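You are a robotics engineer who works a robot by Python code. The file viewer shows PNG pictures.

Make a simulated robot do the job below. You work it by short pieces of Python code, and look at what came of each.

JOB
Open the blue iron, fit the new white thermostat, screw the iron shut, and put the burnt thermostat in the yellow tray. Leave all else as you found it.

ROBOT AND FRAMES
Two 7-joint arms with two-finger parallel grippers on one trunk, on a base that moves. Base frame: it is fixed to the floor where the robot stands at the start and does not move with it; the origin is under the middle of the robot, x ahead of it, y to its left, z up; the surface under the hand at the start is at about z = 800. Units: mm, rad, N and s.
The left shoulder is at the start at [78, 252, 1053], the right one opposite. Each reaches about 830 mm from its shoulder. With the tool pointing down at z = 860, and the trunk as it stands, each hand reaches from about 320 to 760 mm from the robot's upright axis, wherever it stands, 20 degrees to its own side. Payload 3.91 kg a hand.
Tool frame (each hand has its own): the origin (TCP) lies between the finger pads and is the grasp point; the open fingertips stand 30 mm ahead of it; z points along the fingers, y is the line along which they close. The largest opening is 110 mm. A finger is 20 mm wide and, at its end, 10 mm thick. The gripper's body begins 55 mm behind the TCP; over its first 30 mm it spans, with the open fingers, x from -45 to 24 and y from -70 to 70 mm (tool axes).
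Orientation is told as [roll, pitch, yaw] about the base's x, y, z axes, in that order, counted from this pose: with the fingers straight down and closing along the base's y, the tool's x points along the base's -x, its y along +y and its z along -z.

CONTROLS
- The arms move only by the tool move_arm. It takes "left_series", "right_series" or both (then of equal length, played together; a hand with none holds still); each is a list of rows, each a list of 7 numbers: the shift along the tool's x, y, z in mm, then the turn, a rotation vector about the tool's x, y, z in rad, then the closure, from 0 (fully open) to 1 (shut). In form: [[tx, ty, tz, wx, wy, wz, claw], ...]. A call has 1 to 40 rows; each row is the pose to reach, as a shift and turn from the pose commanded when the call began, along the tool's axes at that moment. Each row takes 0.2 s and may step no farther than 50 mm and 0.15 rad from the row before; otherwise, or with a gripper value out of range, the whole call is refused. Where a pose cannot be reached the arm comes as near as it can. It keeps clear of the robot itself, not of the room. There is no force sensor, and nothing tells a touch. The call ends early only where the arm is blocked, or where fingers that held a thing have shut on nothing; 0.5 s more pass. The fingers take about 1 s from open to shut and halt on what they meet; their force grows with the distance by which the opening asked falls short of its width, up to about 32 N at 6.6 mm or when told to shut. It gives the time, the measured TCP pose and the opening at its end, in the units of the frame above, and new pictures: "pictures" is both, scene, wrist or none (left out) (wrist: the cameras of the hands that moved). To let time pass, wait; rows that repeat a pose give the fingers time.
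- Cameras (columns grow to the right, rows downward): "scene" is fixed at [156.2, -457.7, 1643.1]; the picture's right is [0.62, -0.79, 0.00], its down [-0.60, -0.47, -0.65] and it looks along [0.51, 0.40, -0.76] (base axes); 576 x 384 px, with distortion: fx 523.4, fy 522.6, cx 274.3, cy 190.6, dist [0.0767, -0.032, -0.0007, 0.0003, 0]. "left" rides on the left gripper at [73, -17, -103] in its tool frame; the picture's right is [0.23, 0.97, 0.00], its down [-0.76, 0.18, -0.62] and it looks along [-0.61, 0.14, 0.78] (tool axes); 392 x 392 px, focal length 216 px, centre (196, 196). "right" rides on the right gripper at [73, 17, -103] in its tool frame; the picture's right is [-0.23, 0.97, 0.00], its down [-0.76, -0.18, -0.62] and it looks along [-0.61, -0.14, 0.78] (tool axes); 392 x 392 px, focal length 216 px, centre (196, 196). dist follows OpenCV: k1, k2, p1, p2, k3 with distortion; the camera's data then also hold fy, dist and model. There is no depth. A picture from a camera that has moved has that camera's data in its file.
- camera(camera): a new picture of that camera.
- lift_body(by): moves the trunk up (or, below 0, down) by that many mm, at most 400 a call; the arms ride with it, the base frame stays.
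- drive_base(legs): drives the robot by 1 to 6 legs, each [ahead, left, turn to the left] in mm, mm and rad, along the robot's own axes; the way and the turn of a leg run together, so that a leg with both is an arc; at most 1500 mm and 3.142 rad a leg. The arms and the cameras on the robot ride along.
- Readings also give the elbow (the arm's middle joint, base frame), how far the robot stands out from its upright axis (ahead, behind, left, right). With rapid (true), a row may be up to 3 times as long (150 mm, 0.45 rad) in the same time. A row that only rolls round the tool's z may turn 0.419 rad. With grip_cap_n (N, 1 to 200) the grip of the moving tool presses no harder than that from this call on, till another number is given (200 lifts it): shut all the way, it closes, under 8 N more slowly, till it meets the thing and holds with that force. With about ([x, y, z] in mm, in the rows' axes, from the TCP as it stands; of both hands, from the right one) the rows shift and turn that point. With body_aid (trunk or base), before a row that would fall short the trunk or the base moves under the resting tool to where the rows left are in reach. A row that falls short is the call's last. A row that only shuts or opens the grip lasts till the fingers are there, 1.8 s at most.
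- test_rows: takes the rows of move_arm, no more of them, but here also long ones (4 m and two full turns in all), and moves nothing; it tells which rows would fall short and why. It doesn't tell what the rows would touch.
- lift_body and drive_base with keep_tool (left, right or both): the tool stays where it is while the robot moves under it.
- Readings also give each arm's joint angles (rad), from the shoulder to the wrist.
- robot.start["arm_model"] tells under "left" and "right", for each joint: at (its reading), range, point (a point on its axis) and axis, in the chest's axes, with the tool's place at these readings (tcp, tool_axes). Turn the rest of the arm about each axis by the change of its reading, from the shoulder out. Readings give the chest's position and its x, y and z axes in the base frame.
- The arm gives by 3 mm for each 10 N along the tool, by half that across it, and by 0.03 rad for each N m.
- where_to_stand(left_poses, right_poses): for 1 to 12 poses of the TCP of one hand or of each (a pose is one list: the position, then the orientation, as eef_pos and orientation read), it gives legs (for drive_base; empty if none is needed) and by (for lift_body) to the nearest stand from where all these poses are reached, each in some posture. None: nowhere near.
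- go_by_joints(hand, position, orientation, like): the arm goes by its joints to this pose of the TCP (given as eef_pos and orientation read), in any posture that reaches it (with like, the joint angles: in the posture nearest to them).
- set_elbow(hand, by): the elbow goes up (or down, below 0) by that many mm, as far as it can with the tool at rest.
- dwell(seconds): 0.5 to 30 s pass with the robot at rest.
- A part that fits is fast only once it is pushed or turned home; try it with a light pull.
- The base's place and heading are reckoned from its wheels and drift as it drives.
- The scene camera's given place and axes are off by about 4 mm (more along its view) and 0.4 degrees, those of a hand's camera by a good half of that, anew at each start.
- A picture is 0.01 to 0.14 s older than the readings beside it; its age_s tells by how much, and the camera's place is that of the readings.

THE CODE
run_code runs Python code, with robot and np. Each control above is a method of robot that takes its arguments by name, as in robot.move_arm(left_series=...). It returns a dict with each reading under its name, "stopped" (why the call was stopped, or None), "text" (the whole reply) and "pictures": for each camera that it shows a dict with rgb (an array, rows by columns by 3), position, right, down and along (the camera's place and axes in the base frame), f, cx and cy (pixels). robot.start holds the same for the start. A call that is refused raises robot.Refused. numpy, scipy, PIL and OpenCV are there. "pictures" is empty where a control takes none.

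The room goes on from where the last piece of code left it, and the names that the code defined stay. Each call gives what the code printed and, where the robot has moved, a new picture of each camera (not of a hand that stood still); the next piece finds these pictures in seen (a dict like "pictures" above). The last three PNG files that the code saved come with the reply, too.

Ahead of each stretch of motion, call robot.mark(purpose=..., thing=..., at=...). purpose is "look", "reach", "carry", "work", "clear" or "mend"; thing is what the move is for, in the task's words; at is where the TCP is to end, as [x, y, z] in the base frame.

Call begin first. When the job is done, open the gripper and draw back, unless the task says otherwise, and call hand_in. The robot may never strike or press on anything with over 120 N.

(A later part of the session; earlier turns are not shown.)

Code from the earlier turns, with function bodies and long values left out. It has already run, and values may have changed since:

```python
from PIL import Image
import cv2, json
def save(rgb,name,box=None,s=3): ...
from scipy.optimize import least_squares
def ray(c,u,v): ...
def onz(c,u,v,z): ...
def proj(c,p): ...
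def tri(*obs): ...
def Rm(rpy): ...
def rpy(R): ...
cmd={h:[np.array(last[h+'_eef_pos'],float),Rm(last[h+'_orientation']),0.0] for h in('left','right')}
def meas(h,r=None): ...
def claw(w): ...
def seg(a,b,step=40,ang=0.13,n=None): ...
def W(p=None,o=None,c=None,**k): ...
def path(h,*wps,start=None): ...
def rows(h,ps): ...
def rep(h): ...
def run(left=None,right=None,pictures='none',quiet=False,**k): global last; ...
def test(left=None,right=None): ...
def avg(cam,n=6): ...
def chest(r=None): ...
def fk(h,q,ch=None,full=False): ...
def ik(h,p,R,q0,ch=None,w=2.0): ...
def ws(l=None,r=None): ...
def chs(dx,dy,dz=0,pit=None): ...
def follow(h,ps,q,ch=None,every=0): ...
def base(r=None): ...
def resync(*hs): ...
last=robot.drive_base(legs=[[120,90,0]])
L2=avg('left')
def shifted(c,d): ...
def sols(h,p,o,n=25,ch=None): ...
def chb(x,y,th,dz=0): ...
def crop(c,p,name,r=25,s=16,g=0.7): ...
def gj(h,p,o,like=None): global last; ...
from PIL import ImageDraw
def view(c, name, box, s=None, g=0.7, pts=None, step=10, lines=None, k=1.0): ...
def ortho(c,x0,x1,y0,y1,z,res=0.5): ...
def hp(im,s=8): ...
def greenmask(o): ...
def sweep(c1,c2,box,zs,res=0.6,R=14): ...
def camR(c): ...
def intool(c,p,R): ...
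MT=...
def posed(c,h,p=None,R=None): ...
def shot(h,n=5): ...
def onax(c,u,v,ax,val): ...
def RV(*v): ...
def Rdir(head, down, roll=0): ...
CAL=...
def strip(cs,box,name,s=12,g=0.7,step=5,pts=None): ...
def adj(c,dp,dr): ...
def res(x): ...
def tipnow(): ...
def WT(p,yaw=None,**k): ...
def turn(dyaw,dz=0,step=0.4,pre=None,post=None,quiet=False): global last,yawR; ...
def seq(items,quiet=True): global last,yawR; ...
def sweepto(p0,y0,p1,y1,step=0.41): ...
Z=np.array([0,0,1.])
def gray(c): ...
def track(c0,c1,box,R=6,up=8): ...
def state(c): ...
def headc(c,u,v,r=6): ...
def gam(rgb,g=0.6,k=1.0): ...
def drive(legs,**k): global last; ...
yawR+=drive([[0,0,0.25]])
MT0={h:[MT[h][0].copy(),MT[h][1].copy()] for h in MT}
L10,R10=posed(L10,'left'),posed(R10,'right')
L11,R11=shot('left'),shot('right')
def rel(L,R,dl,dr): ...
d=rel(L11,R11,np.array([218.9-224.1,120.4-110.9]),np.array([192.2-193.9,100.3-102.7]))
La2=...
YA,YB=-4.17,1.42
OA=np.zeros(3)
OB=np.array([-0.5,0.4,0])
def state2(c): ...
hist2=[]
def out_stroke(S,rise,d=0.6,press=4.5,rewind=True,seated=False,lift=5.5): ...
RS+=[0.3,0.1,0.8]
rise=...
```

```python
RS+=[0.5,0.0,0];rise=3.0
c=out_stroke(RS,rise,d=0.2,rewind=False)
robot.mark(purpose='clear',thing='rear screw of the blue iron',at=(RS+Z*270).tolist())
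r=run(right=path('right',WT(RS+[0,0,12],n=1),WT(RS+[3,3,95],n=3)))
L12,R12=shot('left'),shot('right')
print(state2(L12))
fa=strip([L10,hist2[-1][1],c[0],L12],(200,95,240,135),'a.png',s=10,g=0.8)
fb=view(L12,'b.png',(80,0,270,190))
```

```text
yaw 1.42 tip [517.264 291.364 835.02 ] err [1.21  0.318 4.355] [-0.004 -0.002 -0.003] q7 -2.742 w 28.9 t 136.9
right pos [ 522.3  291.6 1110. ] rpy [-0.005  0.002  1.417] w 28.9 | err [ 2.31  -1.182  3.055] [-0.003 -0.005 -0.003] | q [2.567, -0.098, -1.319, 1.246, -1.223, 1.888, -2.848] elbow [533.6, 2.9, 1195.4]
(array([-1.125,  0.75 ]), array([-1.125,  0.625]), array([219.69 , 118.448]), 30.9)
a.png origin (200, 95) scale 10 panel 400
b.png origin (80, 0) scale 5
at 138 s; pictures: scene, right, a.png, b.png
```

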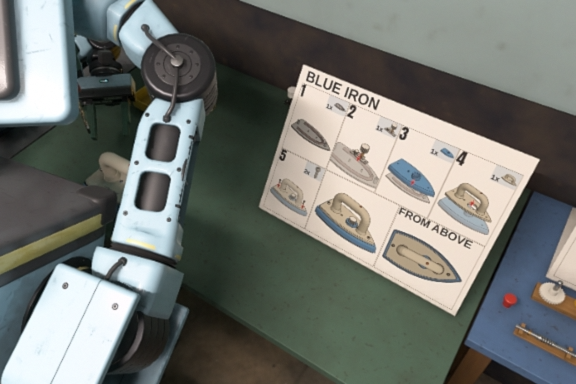

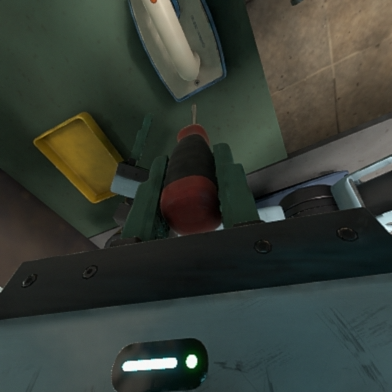

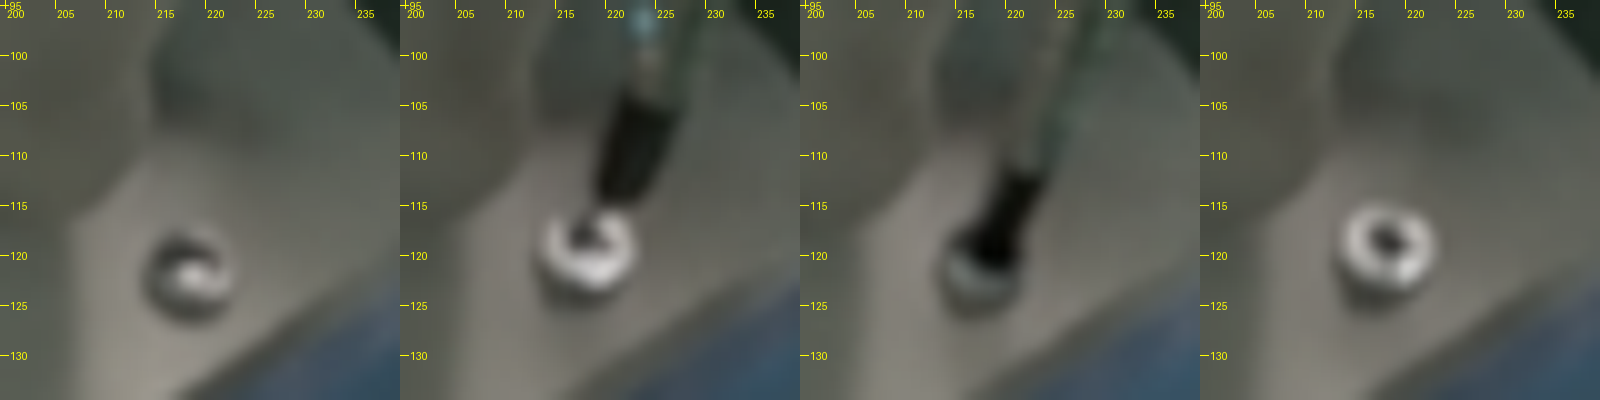

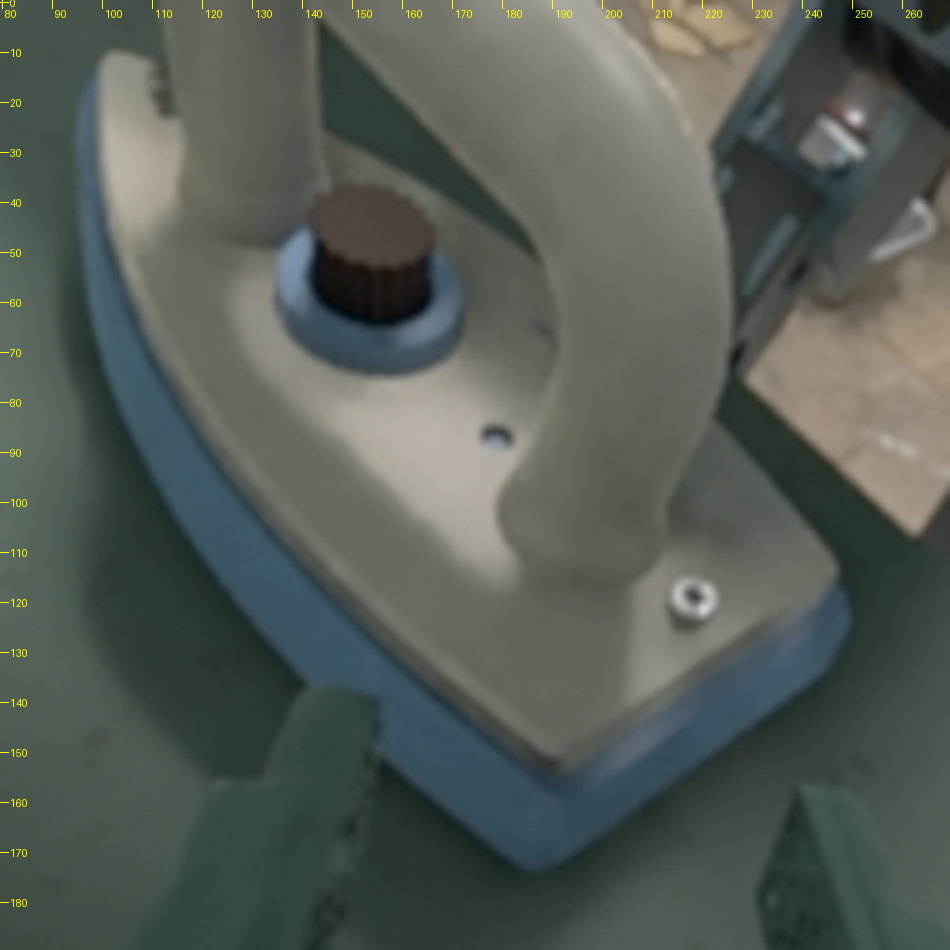

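```python
def oview(c,name,x0,x1,y0,y1,z,res=0.25,g=0.7,pts=None,ret=False,k=1.0,lines=None):
    im=Image.fromarray(gam(ortho(c,x0,x1,y0,y1,z,res),g,k).astype(np.uint8));d=ImageDraw.Draw(im)
    for y in range(int(np.ceil(y0/10)*10),int(y1),10): X=(y1-y)/res;d.line([X,0,X,7],fill='yellow');d.text((X+2,7),str(y),fill='yellow')
    for x in range(int(np.ceil(x0/10)*10),int(x1),10): Y=(x1-x)/res;d.line([0,Y,7,Y],fill='yellow');d.text((9,Y-5),str(x),fill='yellow')
    for p in (pts if pts is not None else []):
        X,Y=(y1-p[1])/res,(x1-p[0])/res;d.line([X-6,Y,X+6,Y],fill='magenta');d.line([X,Y-6,X,Y+6],fill='magenta')
    for L in (lines or []): d.line([((y1-p[1])/res,(x1-p[0])/res) for p in L],fill='cyan')
    if ret: return np.array(im)
    im.save(name);return lambda X,Y:np.array([x1-Y*res,y1-X*res,z])
Ctop=posed(CAL[0][1],'right',CAL[0][1]['tp'],CAL[0][1]['tR'])
print(Ctop['position'],R11['position'],R12['position'],L12['position'])
Image.fromarray(np.vstack([oview(c,0,455,590,80,320,835,0.22,ret=True,g=0.6) for c in(R11,hist2[-1][0][1])])).save('a.png')
print(hist2[-1][0][1]['position'])
for n,xy,z in[('plate far corner top',(553,752),835),('plate near corner top',(838,568),835),('plate far corner bottom',(553,768),832),('shell bottom far corner',(537,873),800),('shell near bottom',(828,672),800),('hole',(497,436),835),('knob',(372,223),858)]: print(n,onz(L12,*fb(*xy),z))
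Lf=posed(CAL[2][0],'left',CAL[2][0]['tp'],CAL[2][0]['tR'])
C1=posed(CAL[1][1],'right',CAL[1][1]['tp'],CAL[1][1]['tR'])
print('lamp',tri((Ctop,713/4-.5,172/4-.5),(C1,399/3-.5,392/3-.5),(Lf,212+610/5-.5,563/5-.5)))
```

```text
[ 538.017  196.885 1126.307] [ 534.27   217.387 1124.631] [ 490.785  224.65  1209.251] [645.947 370.702 995.2  ]
[ 486.785  222.05  1113.051]
plate far corner top [556.594 300.619 835.   ]
plate near corner top [477.488 295.16  835.   ]
plate far corner bottom [556.975 302.007 832.   ]
shell bottom far corner [557.744 306.963 800.   ]
shell near bottom [465.296 301.075 800.   ]
hole [521.179 235.205 835.   ]
knob [529.252 201.898 858.   ]
lamp (array([522.189, 187.271, 911.994]), [0.1, 0.1, 0.1])
at 138 s; pictures: a.png
```

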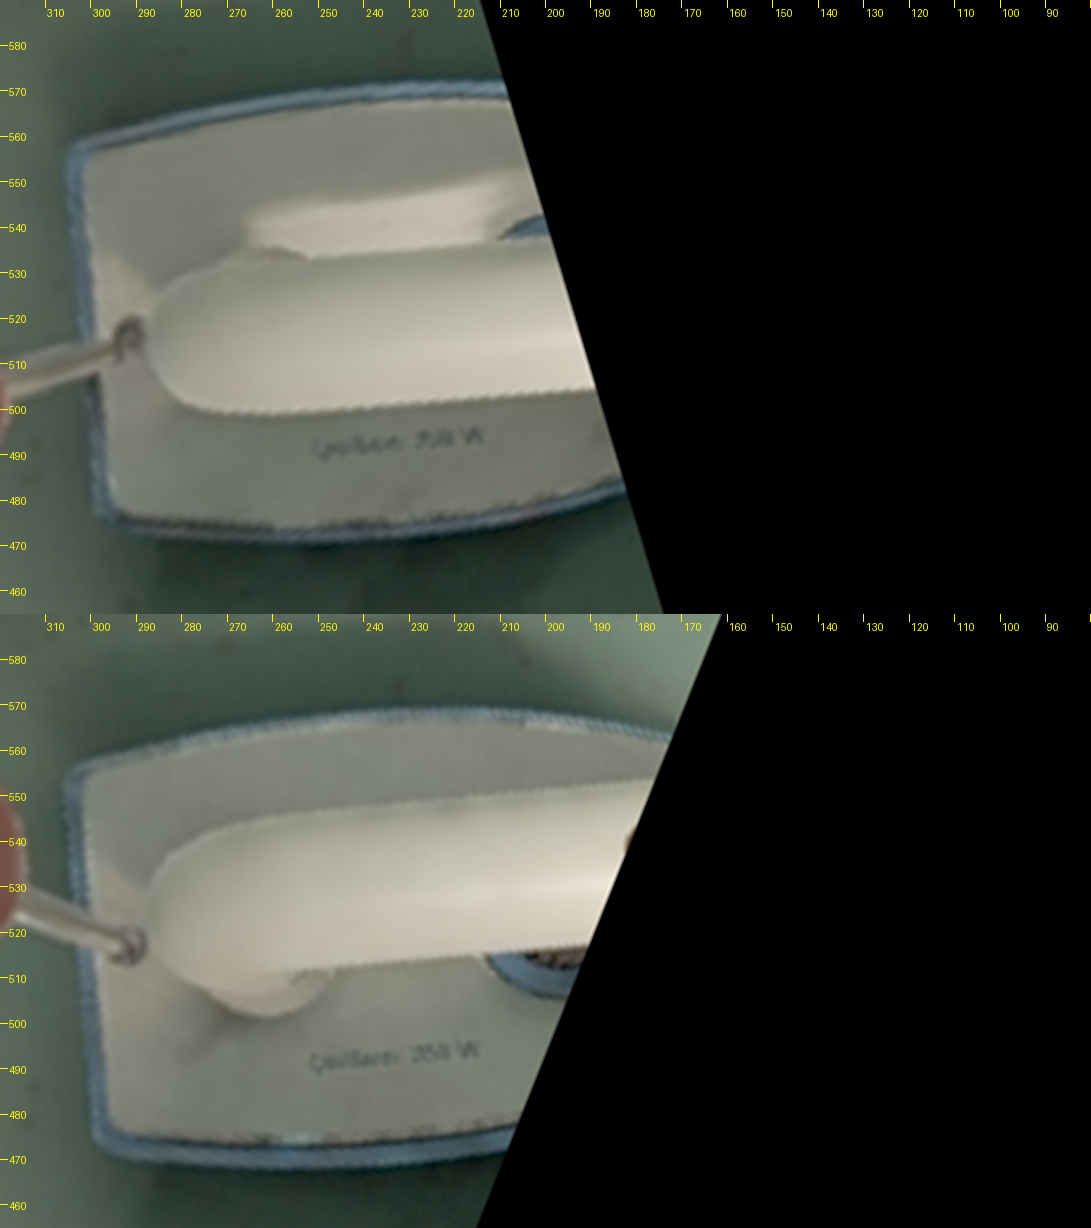

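```python
f1=view(L12,'a.png',(125,28,180,83),step=5)
f2=view(Lf,'b.png',(248,148,308,208),step=5)
pr=path('right',W([560,120,1110],[0,0,1.15]),W([530,-140,1100],[0,0,0.5]))
pl=path('left',W([600,335,910],n=3),W([580,300,975],[0,0.6,1.15]),W([524,196,975],[0,0,1.63],claw(56)))
test(pl,pr);print(len(pl),len(pr))
follow('left',pl,last['left_joint angles']);follow('right',pr,last['right_joint angles'])
```

```text
a.png origin (125, 28) scale 18
b.png origin (248, 148) scale 16
every row is in reach
14 12
left end [524. 196. 975.] [ 2.504  0.253 -1.609  1.844  1.921 -1.529  2.951] maxerr 0.0 elbow [ 420.8    486.924 1167.528]
right end [ 530. -140. 1100.] [ 2.917  1.228 -1.613  2.163 -0.938  1.957 -2.324] maxerr 7.6 elbow [ 437.41  -399.26  1149.421]
at 138 s; pictures: scene, a.png, b.png
```

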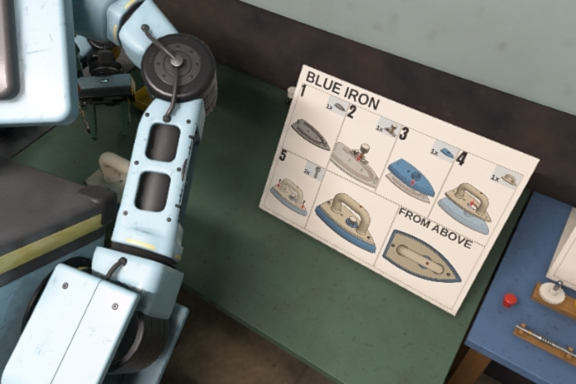

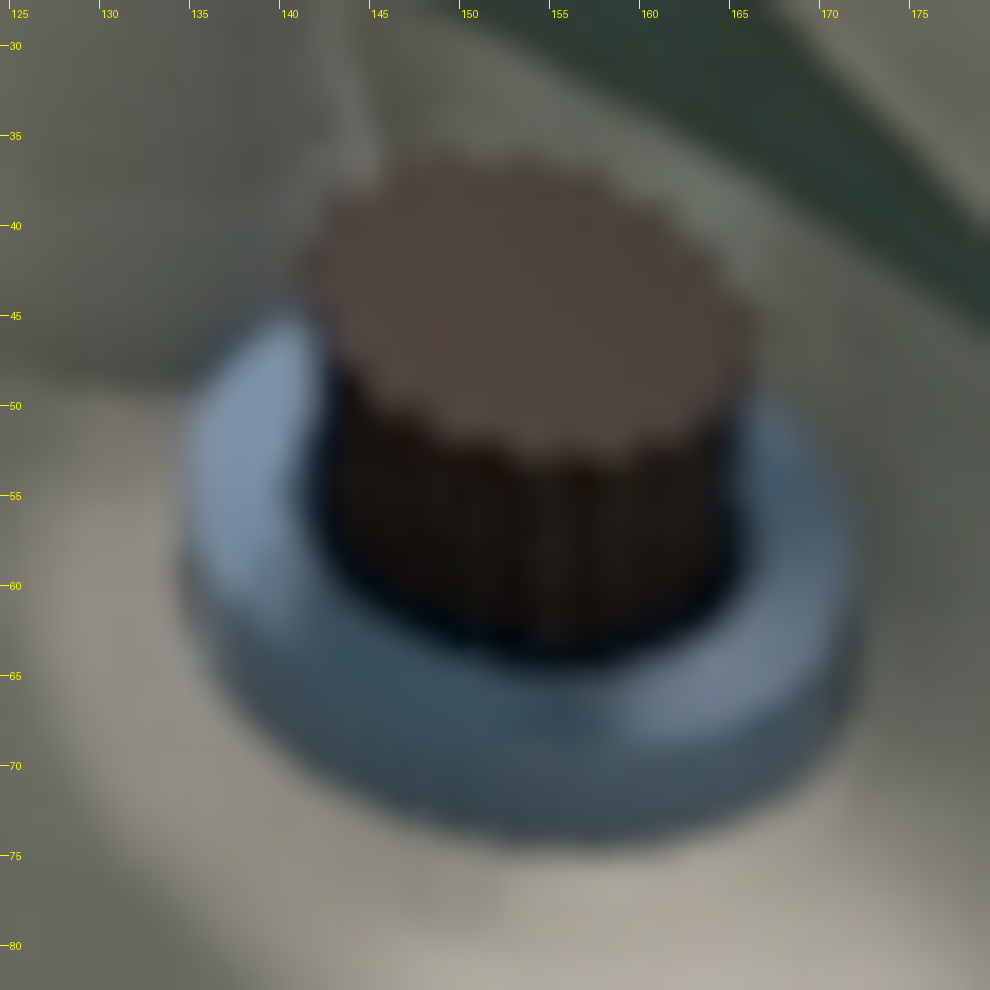

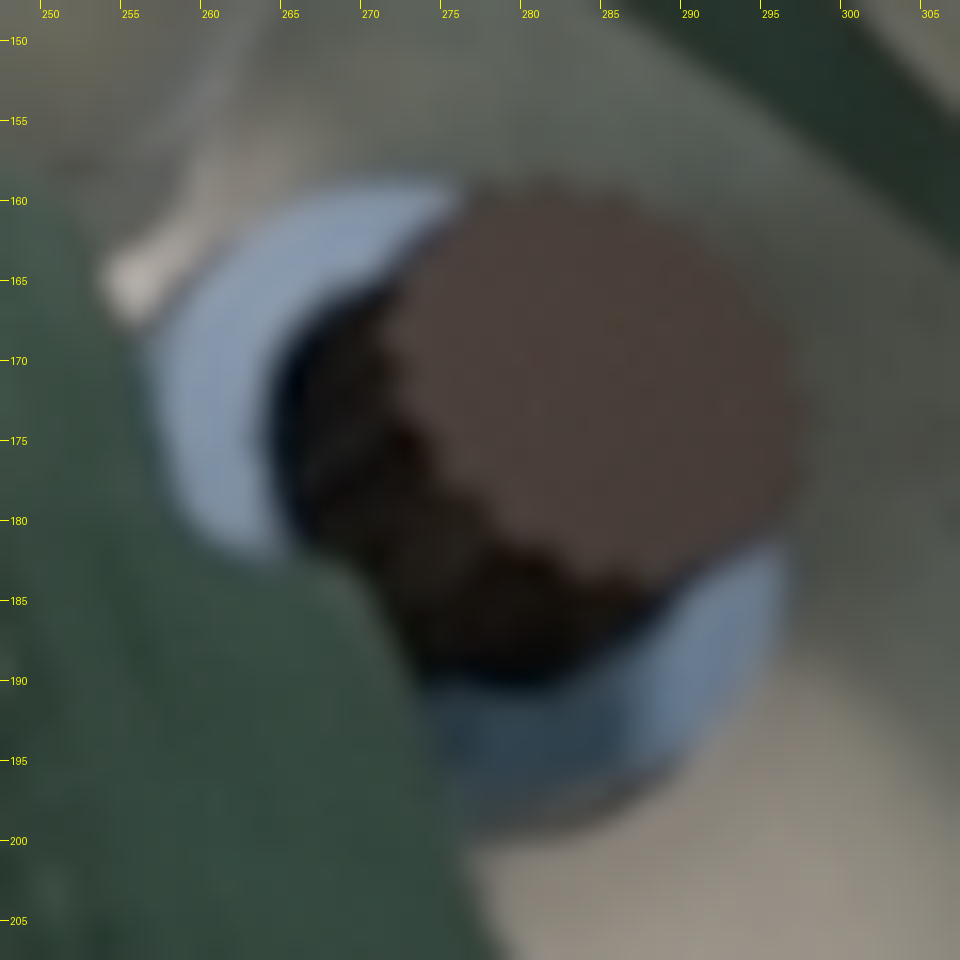

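```python
def circ(c,r,n=48): a=np.linspace(0,2*np.pi,n+1);return np.array(c)+r*np.c_[np.cos(a),np.sin(a),0*a]
def fitc(c,uvs,z):
    Pp=np.array([onz(c,u,v,z) for u,v in uvs])[:,:2]
    s=least_squares(lambda x:np.linalg.norm(Pp-x[:2],axis=1)-x[2],np.r_[Pp.mean(0),10]);return s.x,round(float(np.abs(s.fun).max()),2)
bot=[f1(*p) for p in[(180,580),(230,710),(350,805),(550,852),(720,825),(830,745),(868,640)]]
top=[f1(*p) for p in[(285,315),(195,410),(190,510),(235,610),(480,735),(660,745),(790,695),(852,570),(820,455),(755,400)]]
inner=[f1(*p) for p in[(315,400),(300,490),(350,580),(450,645),(570,672),(690,635),(750,550),(735,440)]]
kn=[f1(*p) for p in[(305,260),(350,195),(470,158),(600,172),(700,235),(752,335),(720,415),(600,458),(460,440),(360,375)]]
print('bottom',fitc(L12,bot,835))
for z in(839,841,843): print(z,'top',fitc(L12,top,z),'inner',fitc(L12,inner,z))
for z in(854,857): print(z,fitc(L12,kn,z))
print(onz(L12,218.3,118.7,842))
```

```text
bottom (array([524.48 , 195.055,  19.424]), 0.53)
839 top (array([523.367, 193.234,  18.63 ]), 0.54) inner (array([522.323, 192.463,  13.152]), 0.68)
841 top (array([524.936, 195.507,  18.391]), 0.53) inner (array([523.906, 194.745,  12.984]), 0.67)
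843 top (array([526.506, 197.779,  18.153]), 0.53) inner (array([525.489, 197.027,  12.815]), 0.66)
854 (array([525.878, 197.43 ,  11.585]), 0.35)
857 (array([528.429, 201.112,  11.339]), 0.34)
[516.161 289.776 842.   ]
at 138 s; pictures: none, as the robot has not moved
```

```python
YI=-np.pi/2+0.062
pr=path('right',W([560,120,1110],[0,0,1.15]),W([540,-150,1070],[0,0,0.5]))
pl=path('left',W([603,335,915],n=3),W([585,300,975],Rdir(-2.35,0.5)@RV(0,-0.6,0)@RV(0,0,0.9)),W([524,195,955],[0,0,YI],claw(54)))
x=test(pl,pr);print(len(pl),len(pr))
q=np.array(last['left_joint angles'])
for i,(p,R,c) in enumerate(pl):
    q,e=ik('left',p,R,q)
    if i%3==0: print(i,p.round(),(p-190*R[:,2]).round(),(p+R@MT['left'][0]).round(),q,pr[min(i,len(pr)-1)][0].round())
```

```text
every row is in reach
24 12
0 [599. 339. 892.] [715. 459. 983.] [ 648.  369. 1007.] [ 1.929  0.383 -1.359  0.985  2.359 -1.957  1.344] [ 528.  258. 1108.]
3 [601. 331. 922.] [ 717.  443. 1023.] [ 641.  358. 1041.] [ 2.011  0.374 -1.397  1.019  2.378 -1.954  1.287] [ 552.  155. 1109.]
6 [595. 319. 942.] [ 700.  408. 1073.] [ 606.  342. 1068.] [ 2.071  0.386 -1.367  1.169  2.245 -1.922  1.085] [ 554.   43. 1099.]
9 [589. 308. 962.] [ 671.  378. 1118.] [ 570.  334. 1086.] [ 2.121  0.41  -1.328  1.338  2.115 -1.867  0.901] [ 546.  -73. 1081.]
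12 [580. 291. 973.] [ 640.  345. 1145.] [ 541.  327. 1091.] [ 2.15   0.412 -1.298  1.483  2.006 -1.83   0.707] [ 540. -150. 1070.]
15 [565. 265. 968.] [ 617.  297. 1148.] [ 525.  313. 1081.] [ 2.155  0.356 -1.3    1.576  1.926 -1.847  0.477] [ 540. -150. 1070.]
18 [549. 239. 963.] [ 586.  253. 1149.] [ 514.  298. 1072.] [ 2.162  0.304 -1.305  1.68   1.838 -1.846  0.254] [ 540. -150. 1070.]
21 [534. 212. 958.] [ 550.  216. 1148.] [ 507.  281. 1064.] [ 2.169  0.254 -1.313  1.789  1.743 -1.828  0.036] [ 540. -150. 1070.]
at 138 s; pictures: scene
```

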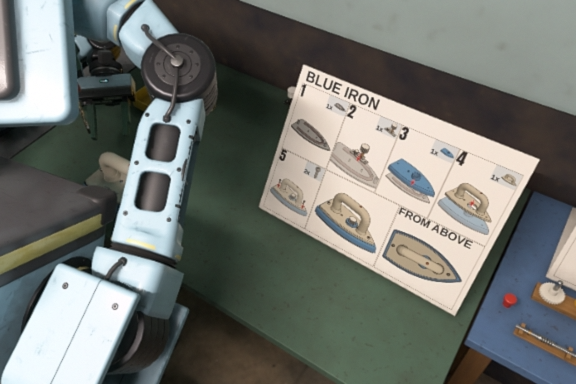

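```python
robot.mark(purpose='reach',thing='shell and handle of the blue iron',at=[524,195,955])
r=run(pl,pr);yawR=0.5
L13=shot('left');S13=avg('scene')
fa=view(L13,'a.png',(90,0,320,230),lines=[circ([524.5,195,840.5],18.4)],pts=[[527.2,127.2,842],[523,187,912]])
```

```text
left pos [522.8 196.7 954.7] rpy [ 0.002 -0.001 -1.519] w 55.9 | err [-1.2  1.7 -0.3] [-0.001 -0.002 -0.01 ] | q [2.241, 0.246, -1.398, 1.874, 1.717, -1.726, -0.127] elbow [438.4, 490.4, 1088.7]
right pos [ 541.2 -148.6 1071.1] rpy [ 0.001 -0.005  0.495] w 28.9 | err [1.2 1.4 1.1] [ 0.003 -0.004 -0.005] | q [2.621, 1.281, -1.361, 2.192, -1.03, 2.007, -2.332] elbow [444.7, -403.8, 1117.9]
a.png origin (90, 0) scale 4
at 143 s; pictures: scene, right, left, a.png
```

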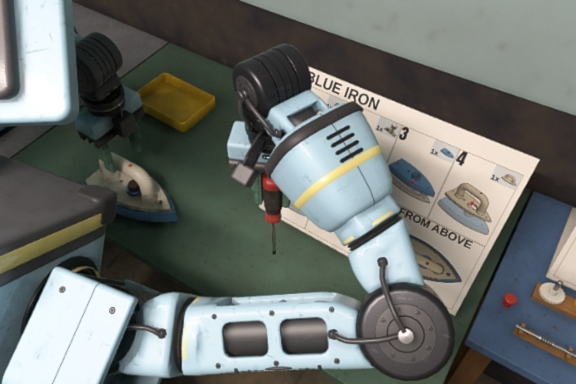

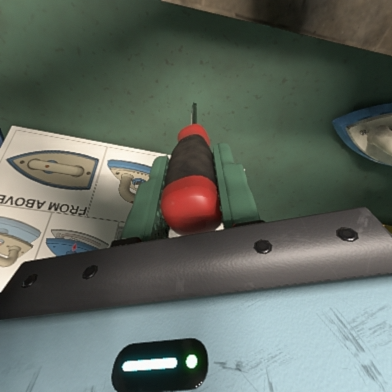

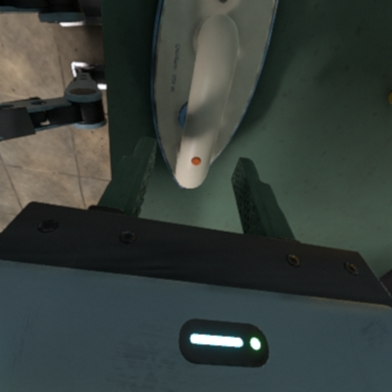

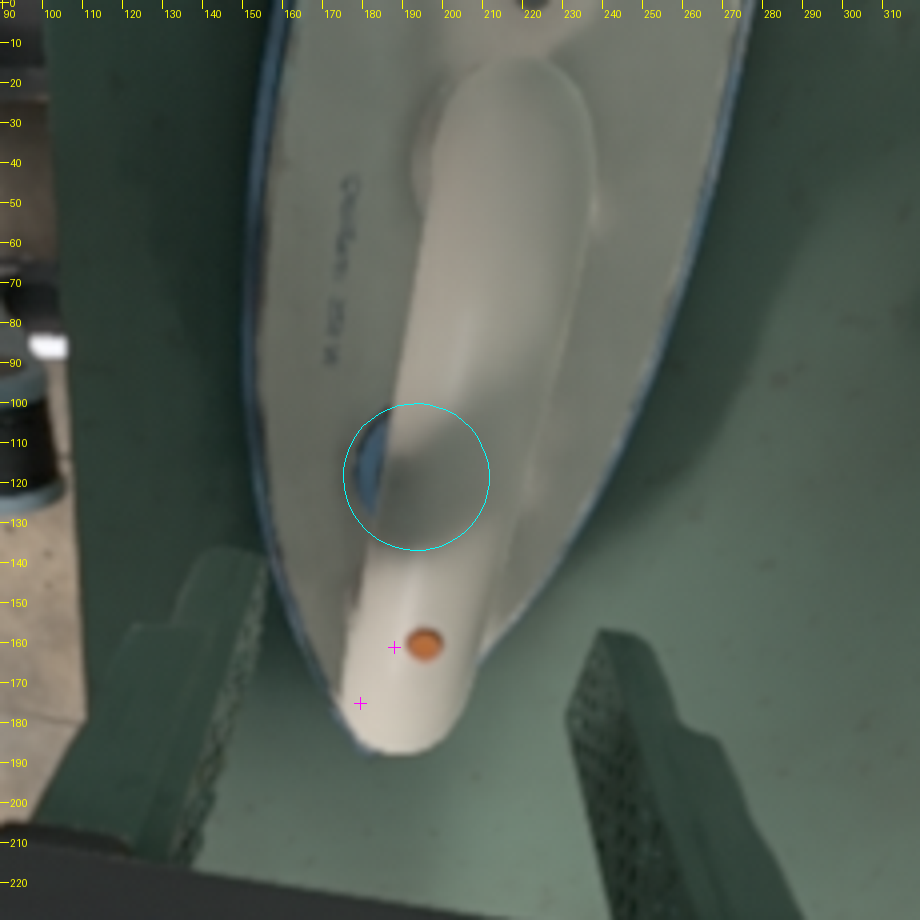

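```python
def toolcam(h,mt): 
    c=dict(L13);c['position']=mt[0];c['right'],c['down'],c['along']=mt[1].T;return c
for mt in(MT0['left'],MT['left']):
    c=toolcam('left',mt)
    print([onz(c,*fa(*p),30) for p in[(269,555),(600,630),(566,715)]])
f1=view(L2,'a.png',(60,110,320,230),s=5)
MT['left']=[MT0['left'][0].copy(),MT0['left'][1].copy()]
L13=posed(L13,'left')
fo=oview(L13,'b.png',455,595,90,300,835,0.2)
print(onz(L13,*fa(425,644),912))
```

```text
[array([ 10.415, -28.559,  30.   ]), array([ 9.748, 28.47 , 30.   ]), array([-8.279, 28.493, 30.   ])]
[array([ 11.528, -26.175,  30.   ]), array([10.864, 31.283, 30.   ]), array([-7.294, 31.318, 30.   ])]
a.png origin (60, 110) scale 5
[525.839 188.245 912.   ]
at 143 s; pictures: a.png, b.png
```

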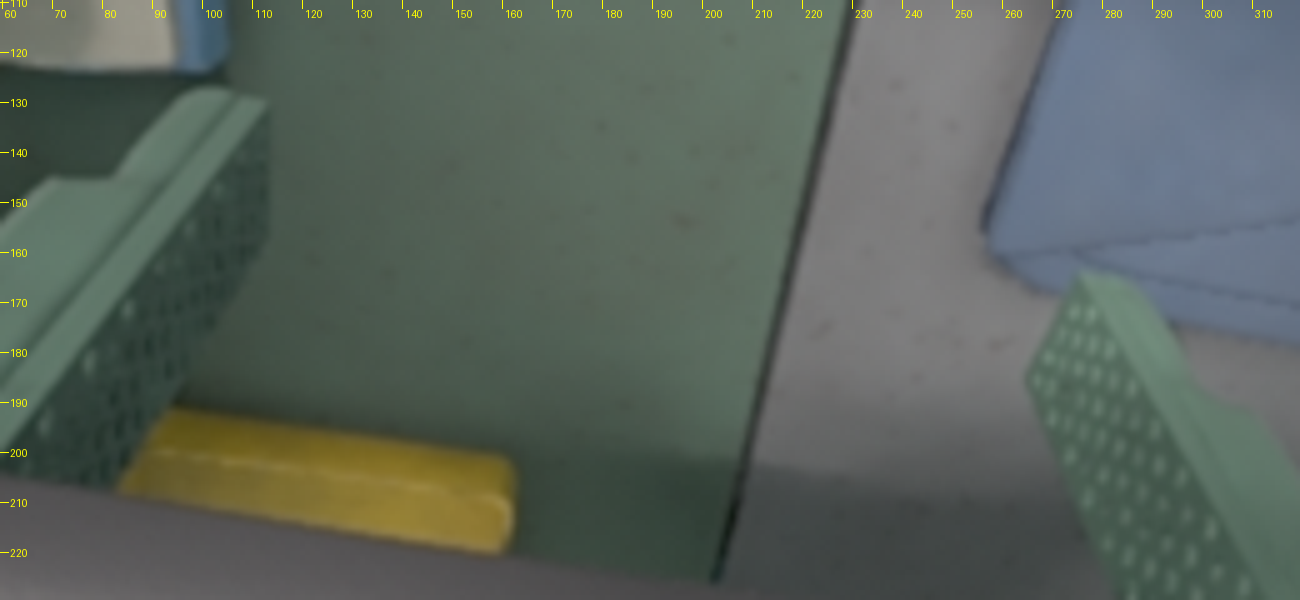

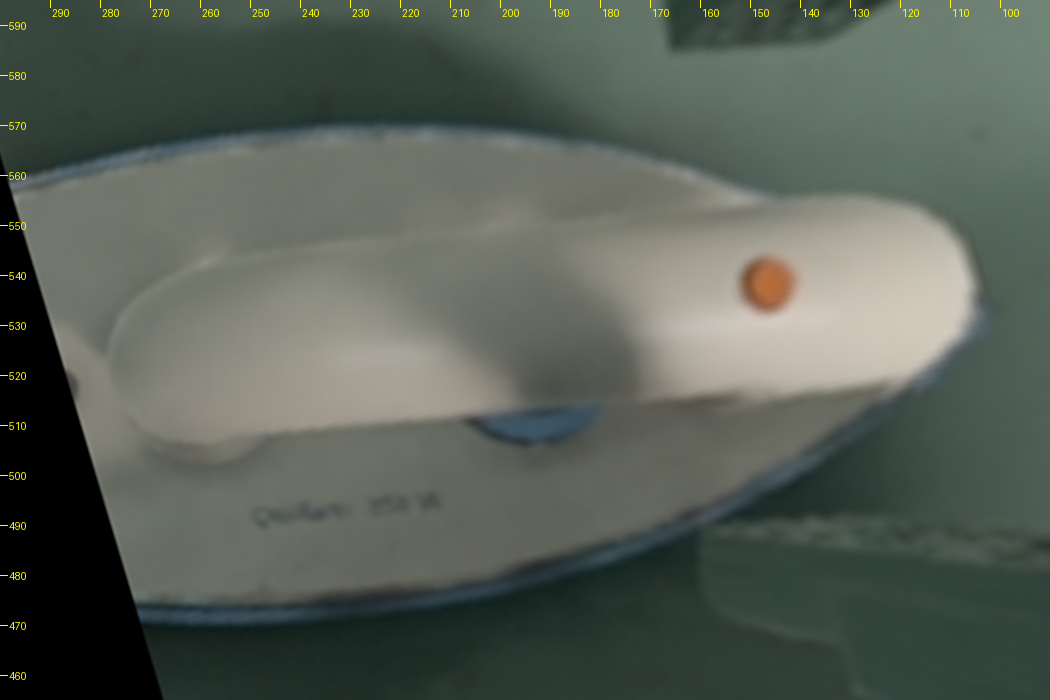

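```python
YI=-np.pi/2+0.074
G=np.array([525.5,195,872.])
robot.mark(purpose='reach',thing='shell and handle of the blue iron',at=[525.5,195,866])
r=run(left=path('left',W(G+Z*40,[0,0,YI],claw(50),n=2),W(G,n=3)))
L14=shot('left');R14=shot('right');S14=avg('scene')
fa=view(L14,'a.png',(70,0,340,240),lines=[circ([525.5,194.5,835],19.4)])
fb=view(S14,'b.png',(90,140,190,230))
```

```text
left pos [523.8 195.8 870.2] rpy [ 0.003 -0.003 -1.501] w 50.1 | err [-1.7  0.8 -1.8] [-0.003 -0.003 -0.004] | q [2.1, 0.258, -1.51, 1.908, 1.546, -1.63, -0.108] elbow [439.5, 493.8, 1038.8]
a.png origin (70, 0) scale 3
b.png origin (90, 140) scale 10
at 145 s; pictures: scene, left, a.png, b.png
```

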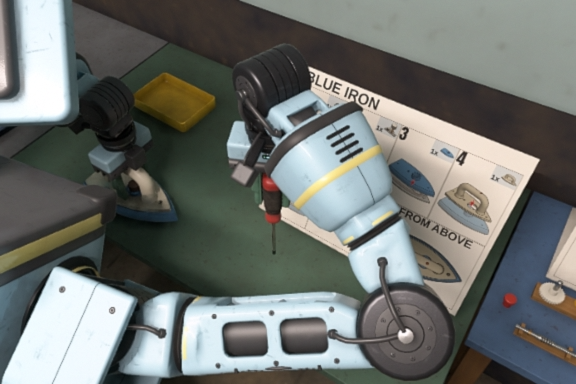

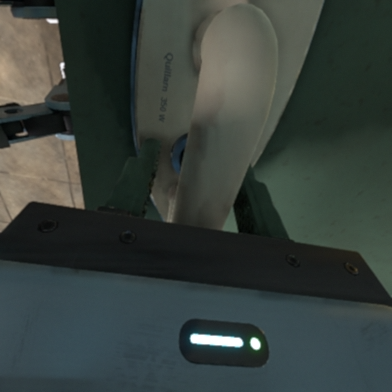

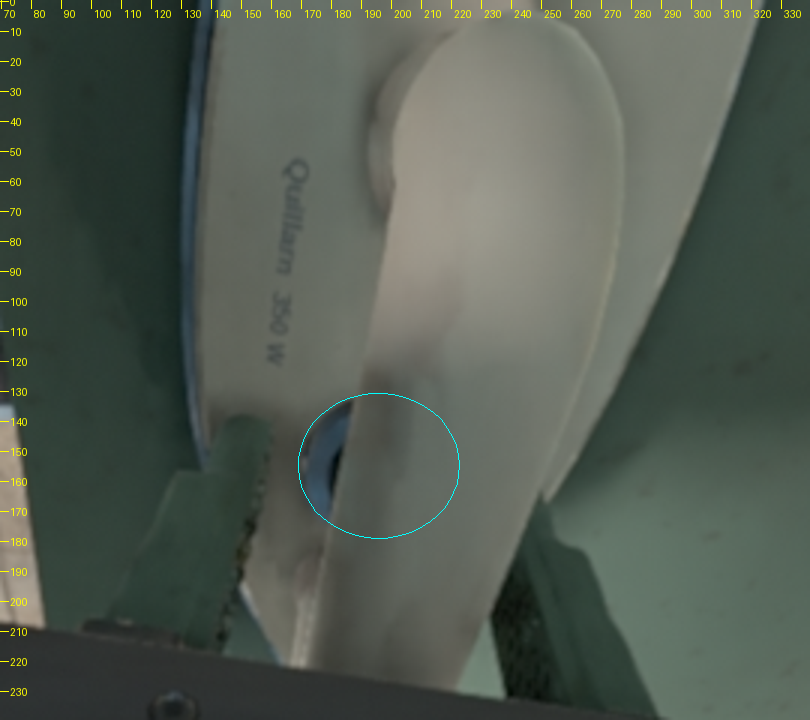

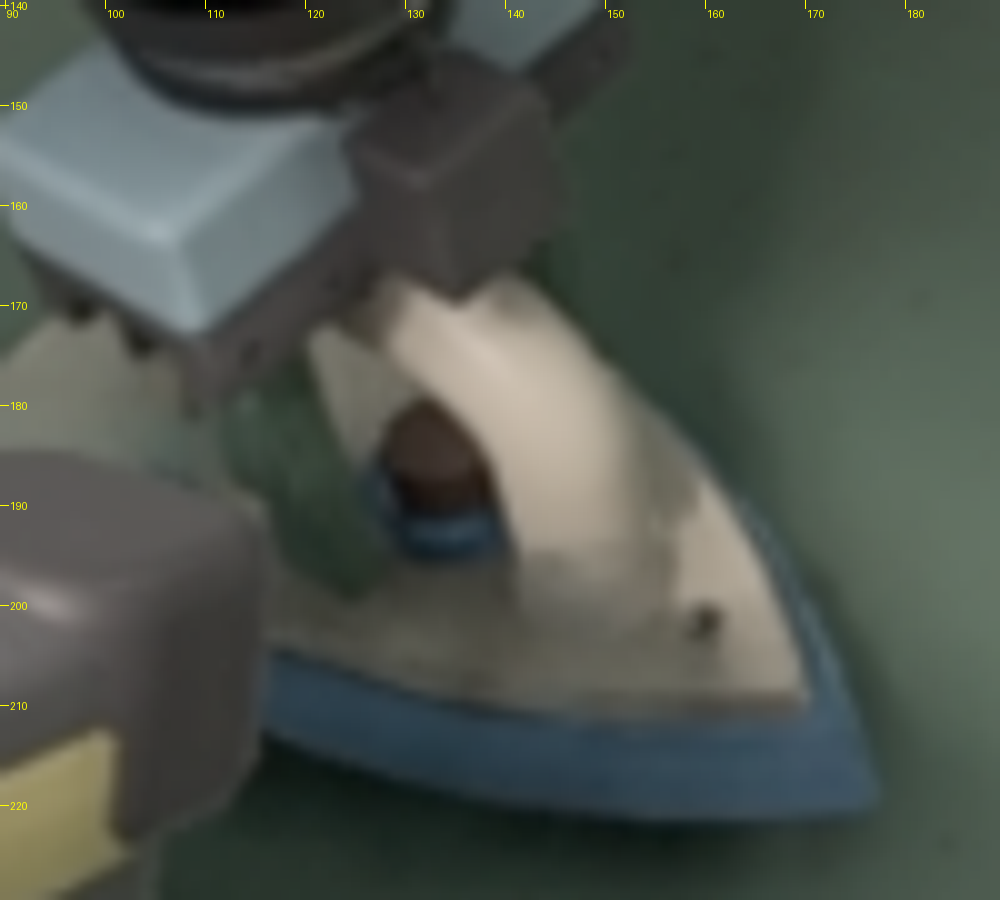

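```python
Image.fromarray(np.hstack([oview(c,0,465,580,170,280,835,0.15,ret=True) for c in(L13,L14)])).save('a.png')
for c in(L13,L14):
    o=ortho(c,465,580,232,252,835,0.1);pr_=(o[...,0]).mean(1);g=np.gradient(cv2.GaussianBlur(pr_[:,None],(0,0),2)[:,0])
    a=580-np.argmax(g[:200])*.1;b=580-(950+np.argmin(g[950:]))*.1;print(a,b,a-b,c['position'])
```

```text
568.7 474.5 94.20000000000005 [ 502.51   266.806 1058.   ]
568.1 476.1 92.0 [503.149 266.543 975.   ]
at 145 s; pictures: a.png
```

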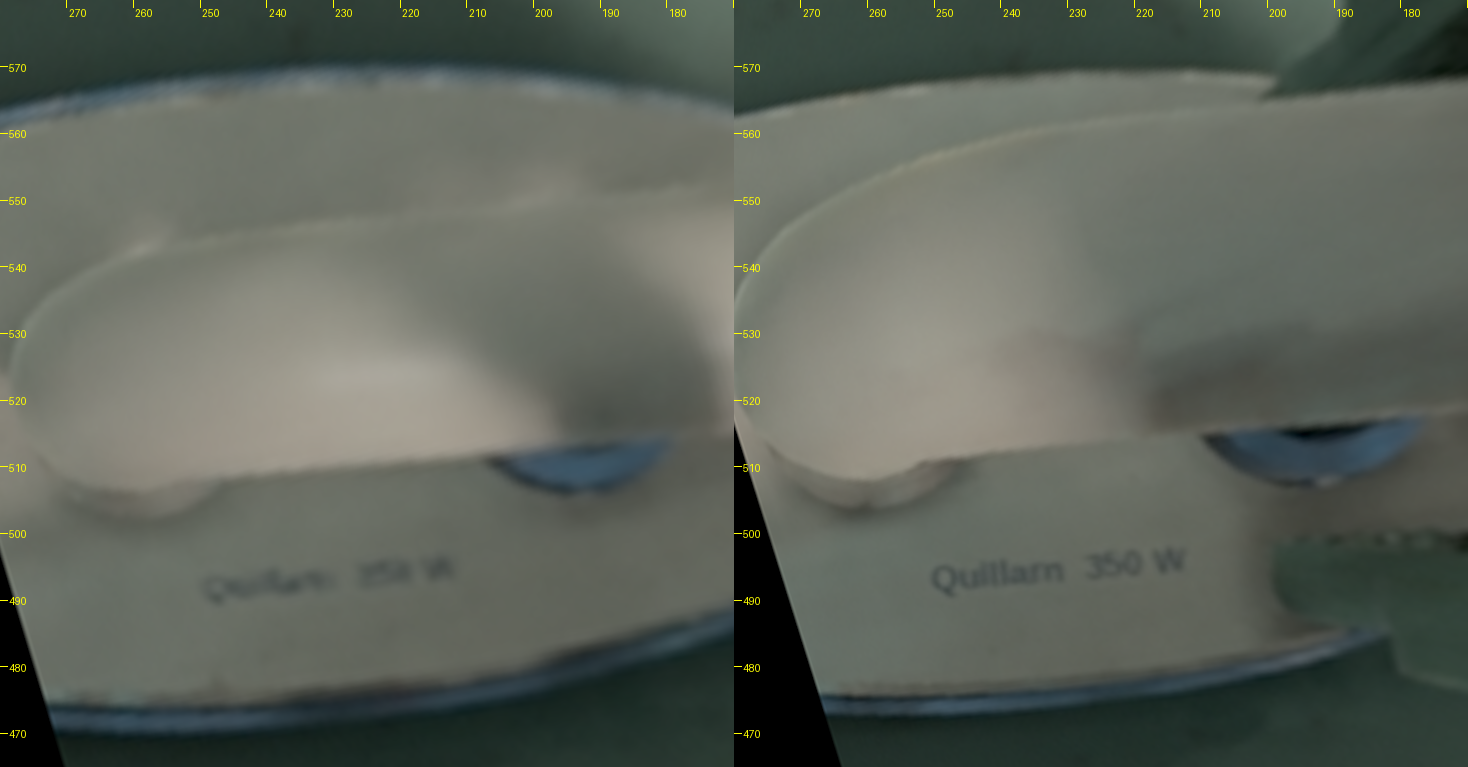

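```python
def flow(c0,c1,boxes,R=10):
    out=[]
    for b in boxes:
        d,q=track(c0,c1,b,R=R);out.append((np.array([(b[0]+b[2]-1)/2,(b[1]+b[3]-1)/2]),d,q))
    return out
def moved(c0,c1,feats,R=10):
    """camera translation between two pictures of like orientation; feats: (box,z)"""
    F=flow(c0,c1,[f[0] for f in feats],R);Ps=[onz(c0,*uv,f[1]) for (uv,_,_),f in zip(F,feats)]
    s=least_squares(lambda t:np.concatenate([proj(c0,p-t)-uv-d for p,(uv,d,q) in zip(Ps,F)]),np.zeros(3))
    print('moved',s.x,'cmd',c1['position']-c0['position'],'res',np.abs(s.fun).max().round(2),[f[2] for f in F]);return s.x
feats=[((158,48,178,70),833),((154,100,172,125),833),((205,12,235,30),885),((250,12,280,40),885),((170,128,190,150),838)]
r=run(left=path('left',W([526,194.5,863.5],n=2)))
L15=shot('left');t=moved(L14,L15,feats,R=12)
fa=strip([L14,L15],(125,100,205,200),'a.png',s=9,step=10)
```

```text
left pos [524.4 197.1 864. ] rpy [ 0.003 -0.001 -1.499] w 50.1 | err [-1.6  2.6  0.5] [-0.001 -0.003 -0.002] | q [2.108, 0.255, -1.532, 1.902, 1.545, -1.609, -0.108] elbow [439.6, 493.8, 1041.6]
moved [ 1.016 -0.572 -6.561] cmd [ 0.5 -0.5 -8.5] res 0.58 [0.98, 0.97, 0.99, 0.97, 0.96]
a.png origin (125, 100) scale 9 panel 720
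at 145 s; pictures: scene, left, a.png
```

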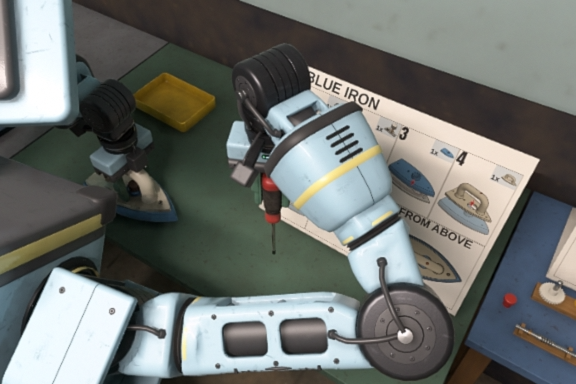

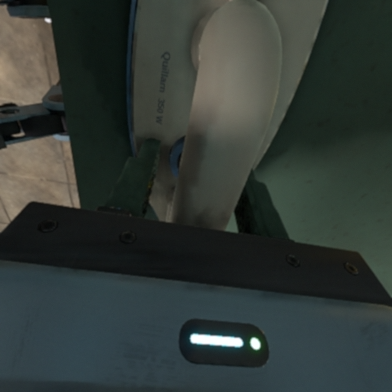

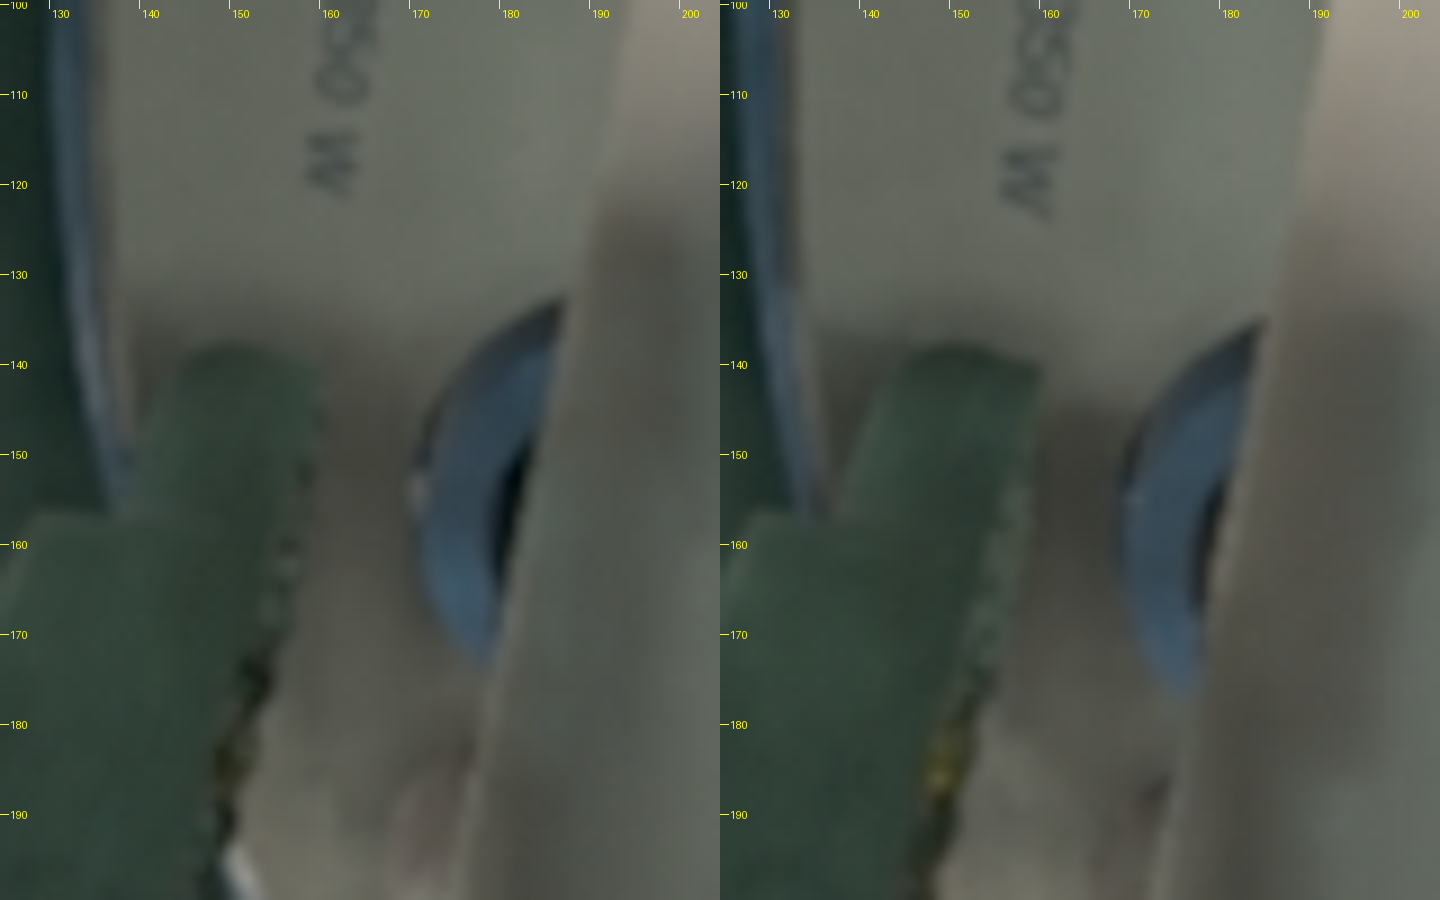

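```python
G=np.array([526,194.5,864.2])
robot.mark(purpose='work',thing='shell and handle of the blue iron',at=(G+Z*9).tolist())
r=run(left=path('left',W(G,n=1),W(c=1.0)))
L16=shot('left');R16=shot('right');S16=avg('scene')
if 32<last['left_width']<39:
    r=run(left=path('left',W(G+Z*9,n=3)))
    L17=shot('left');R17=shot('right');S17=avg('scene')
    print(flow(L16,L17,[f[0] for f in feats]))
    fa=strip([S16,S17],(100,160,190,230),'a.png',s=8,step=10)
    fb=strip([R16,R17],(322,90,392,180),'b.png',s=9,step=10)
```

```text
left pos [524.5 197.  864.1] rpy [ 0.003 -0.001 -1.499] w 35.1 | err [-1.5  2.5 -0.1] [-0.001 -0.003 -0.002] | q [2.108, 0.255, -1.532, 1.904, 1.545, -1.609, -0.108] elbow [439.1, 491.5, 1043.3]
left pos [524.4 194.8 872. ] rpy [ 0.003 -0.003 -1.499] w 35.1 | err [-1.6  0.3 -1.2] [-0.003 -0.003 -0.002] | q [2.119, 0.255, -1.518, 1.906, 1.56, -1.62, -0.105] elbow [441.8, 494.6, 1047.9]
[(array([167.5,  58.5]), array([0., 0.]), 0.95), (array([162.5, 112. ]), array([-0.125,  0.   ]), 0.97), (array([219.5,  20.5]), array([-1.375,  0.875]), 0.94), (array([264.5,  25.5]), array([-0.125, -0.125]), 0.97), (array([179.5, 138.5]), array([-0.25 ,  0.125]), 0.98)]
a.png origin (100, 160) scale 8 panel 720
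b.png origin (322, 90) scale 9 panel 630
at 147 s; pictures: scene, left, a.png, b.png
```

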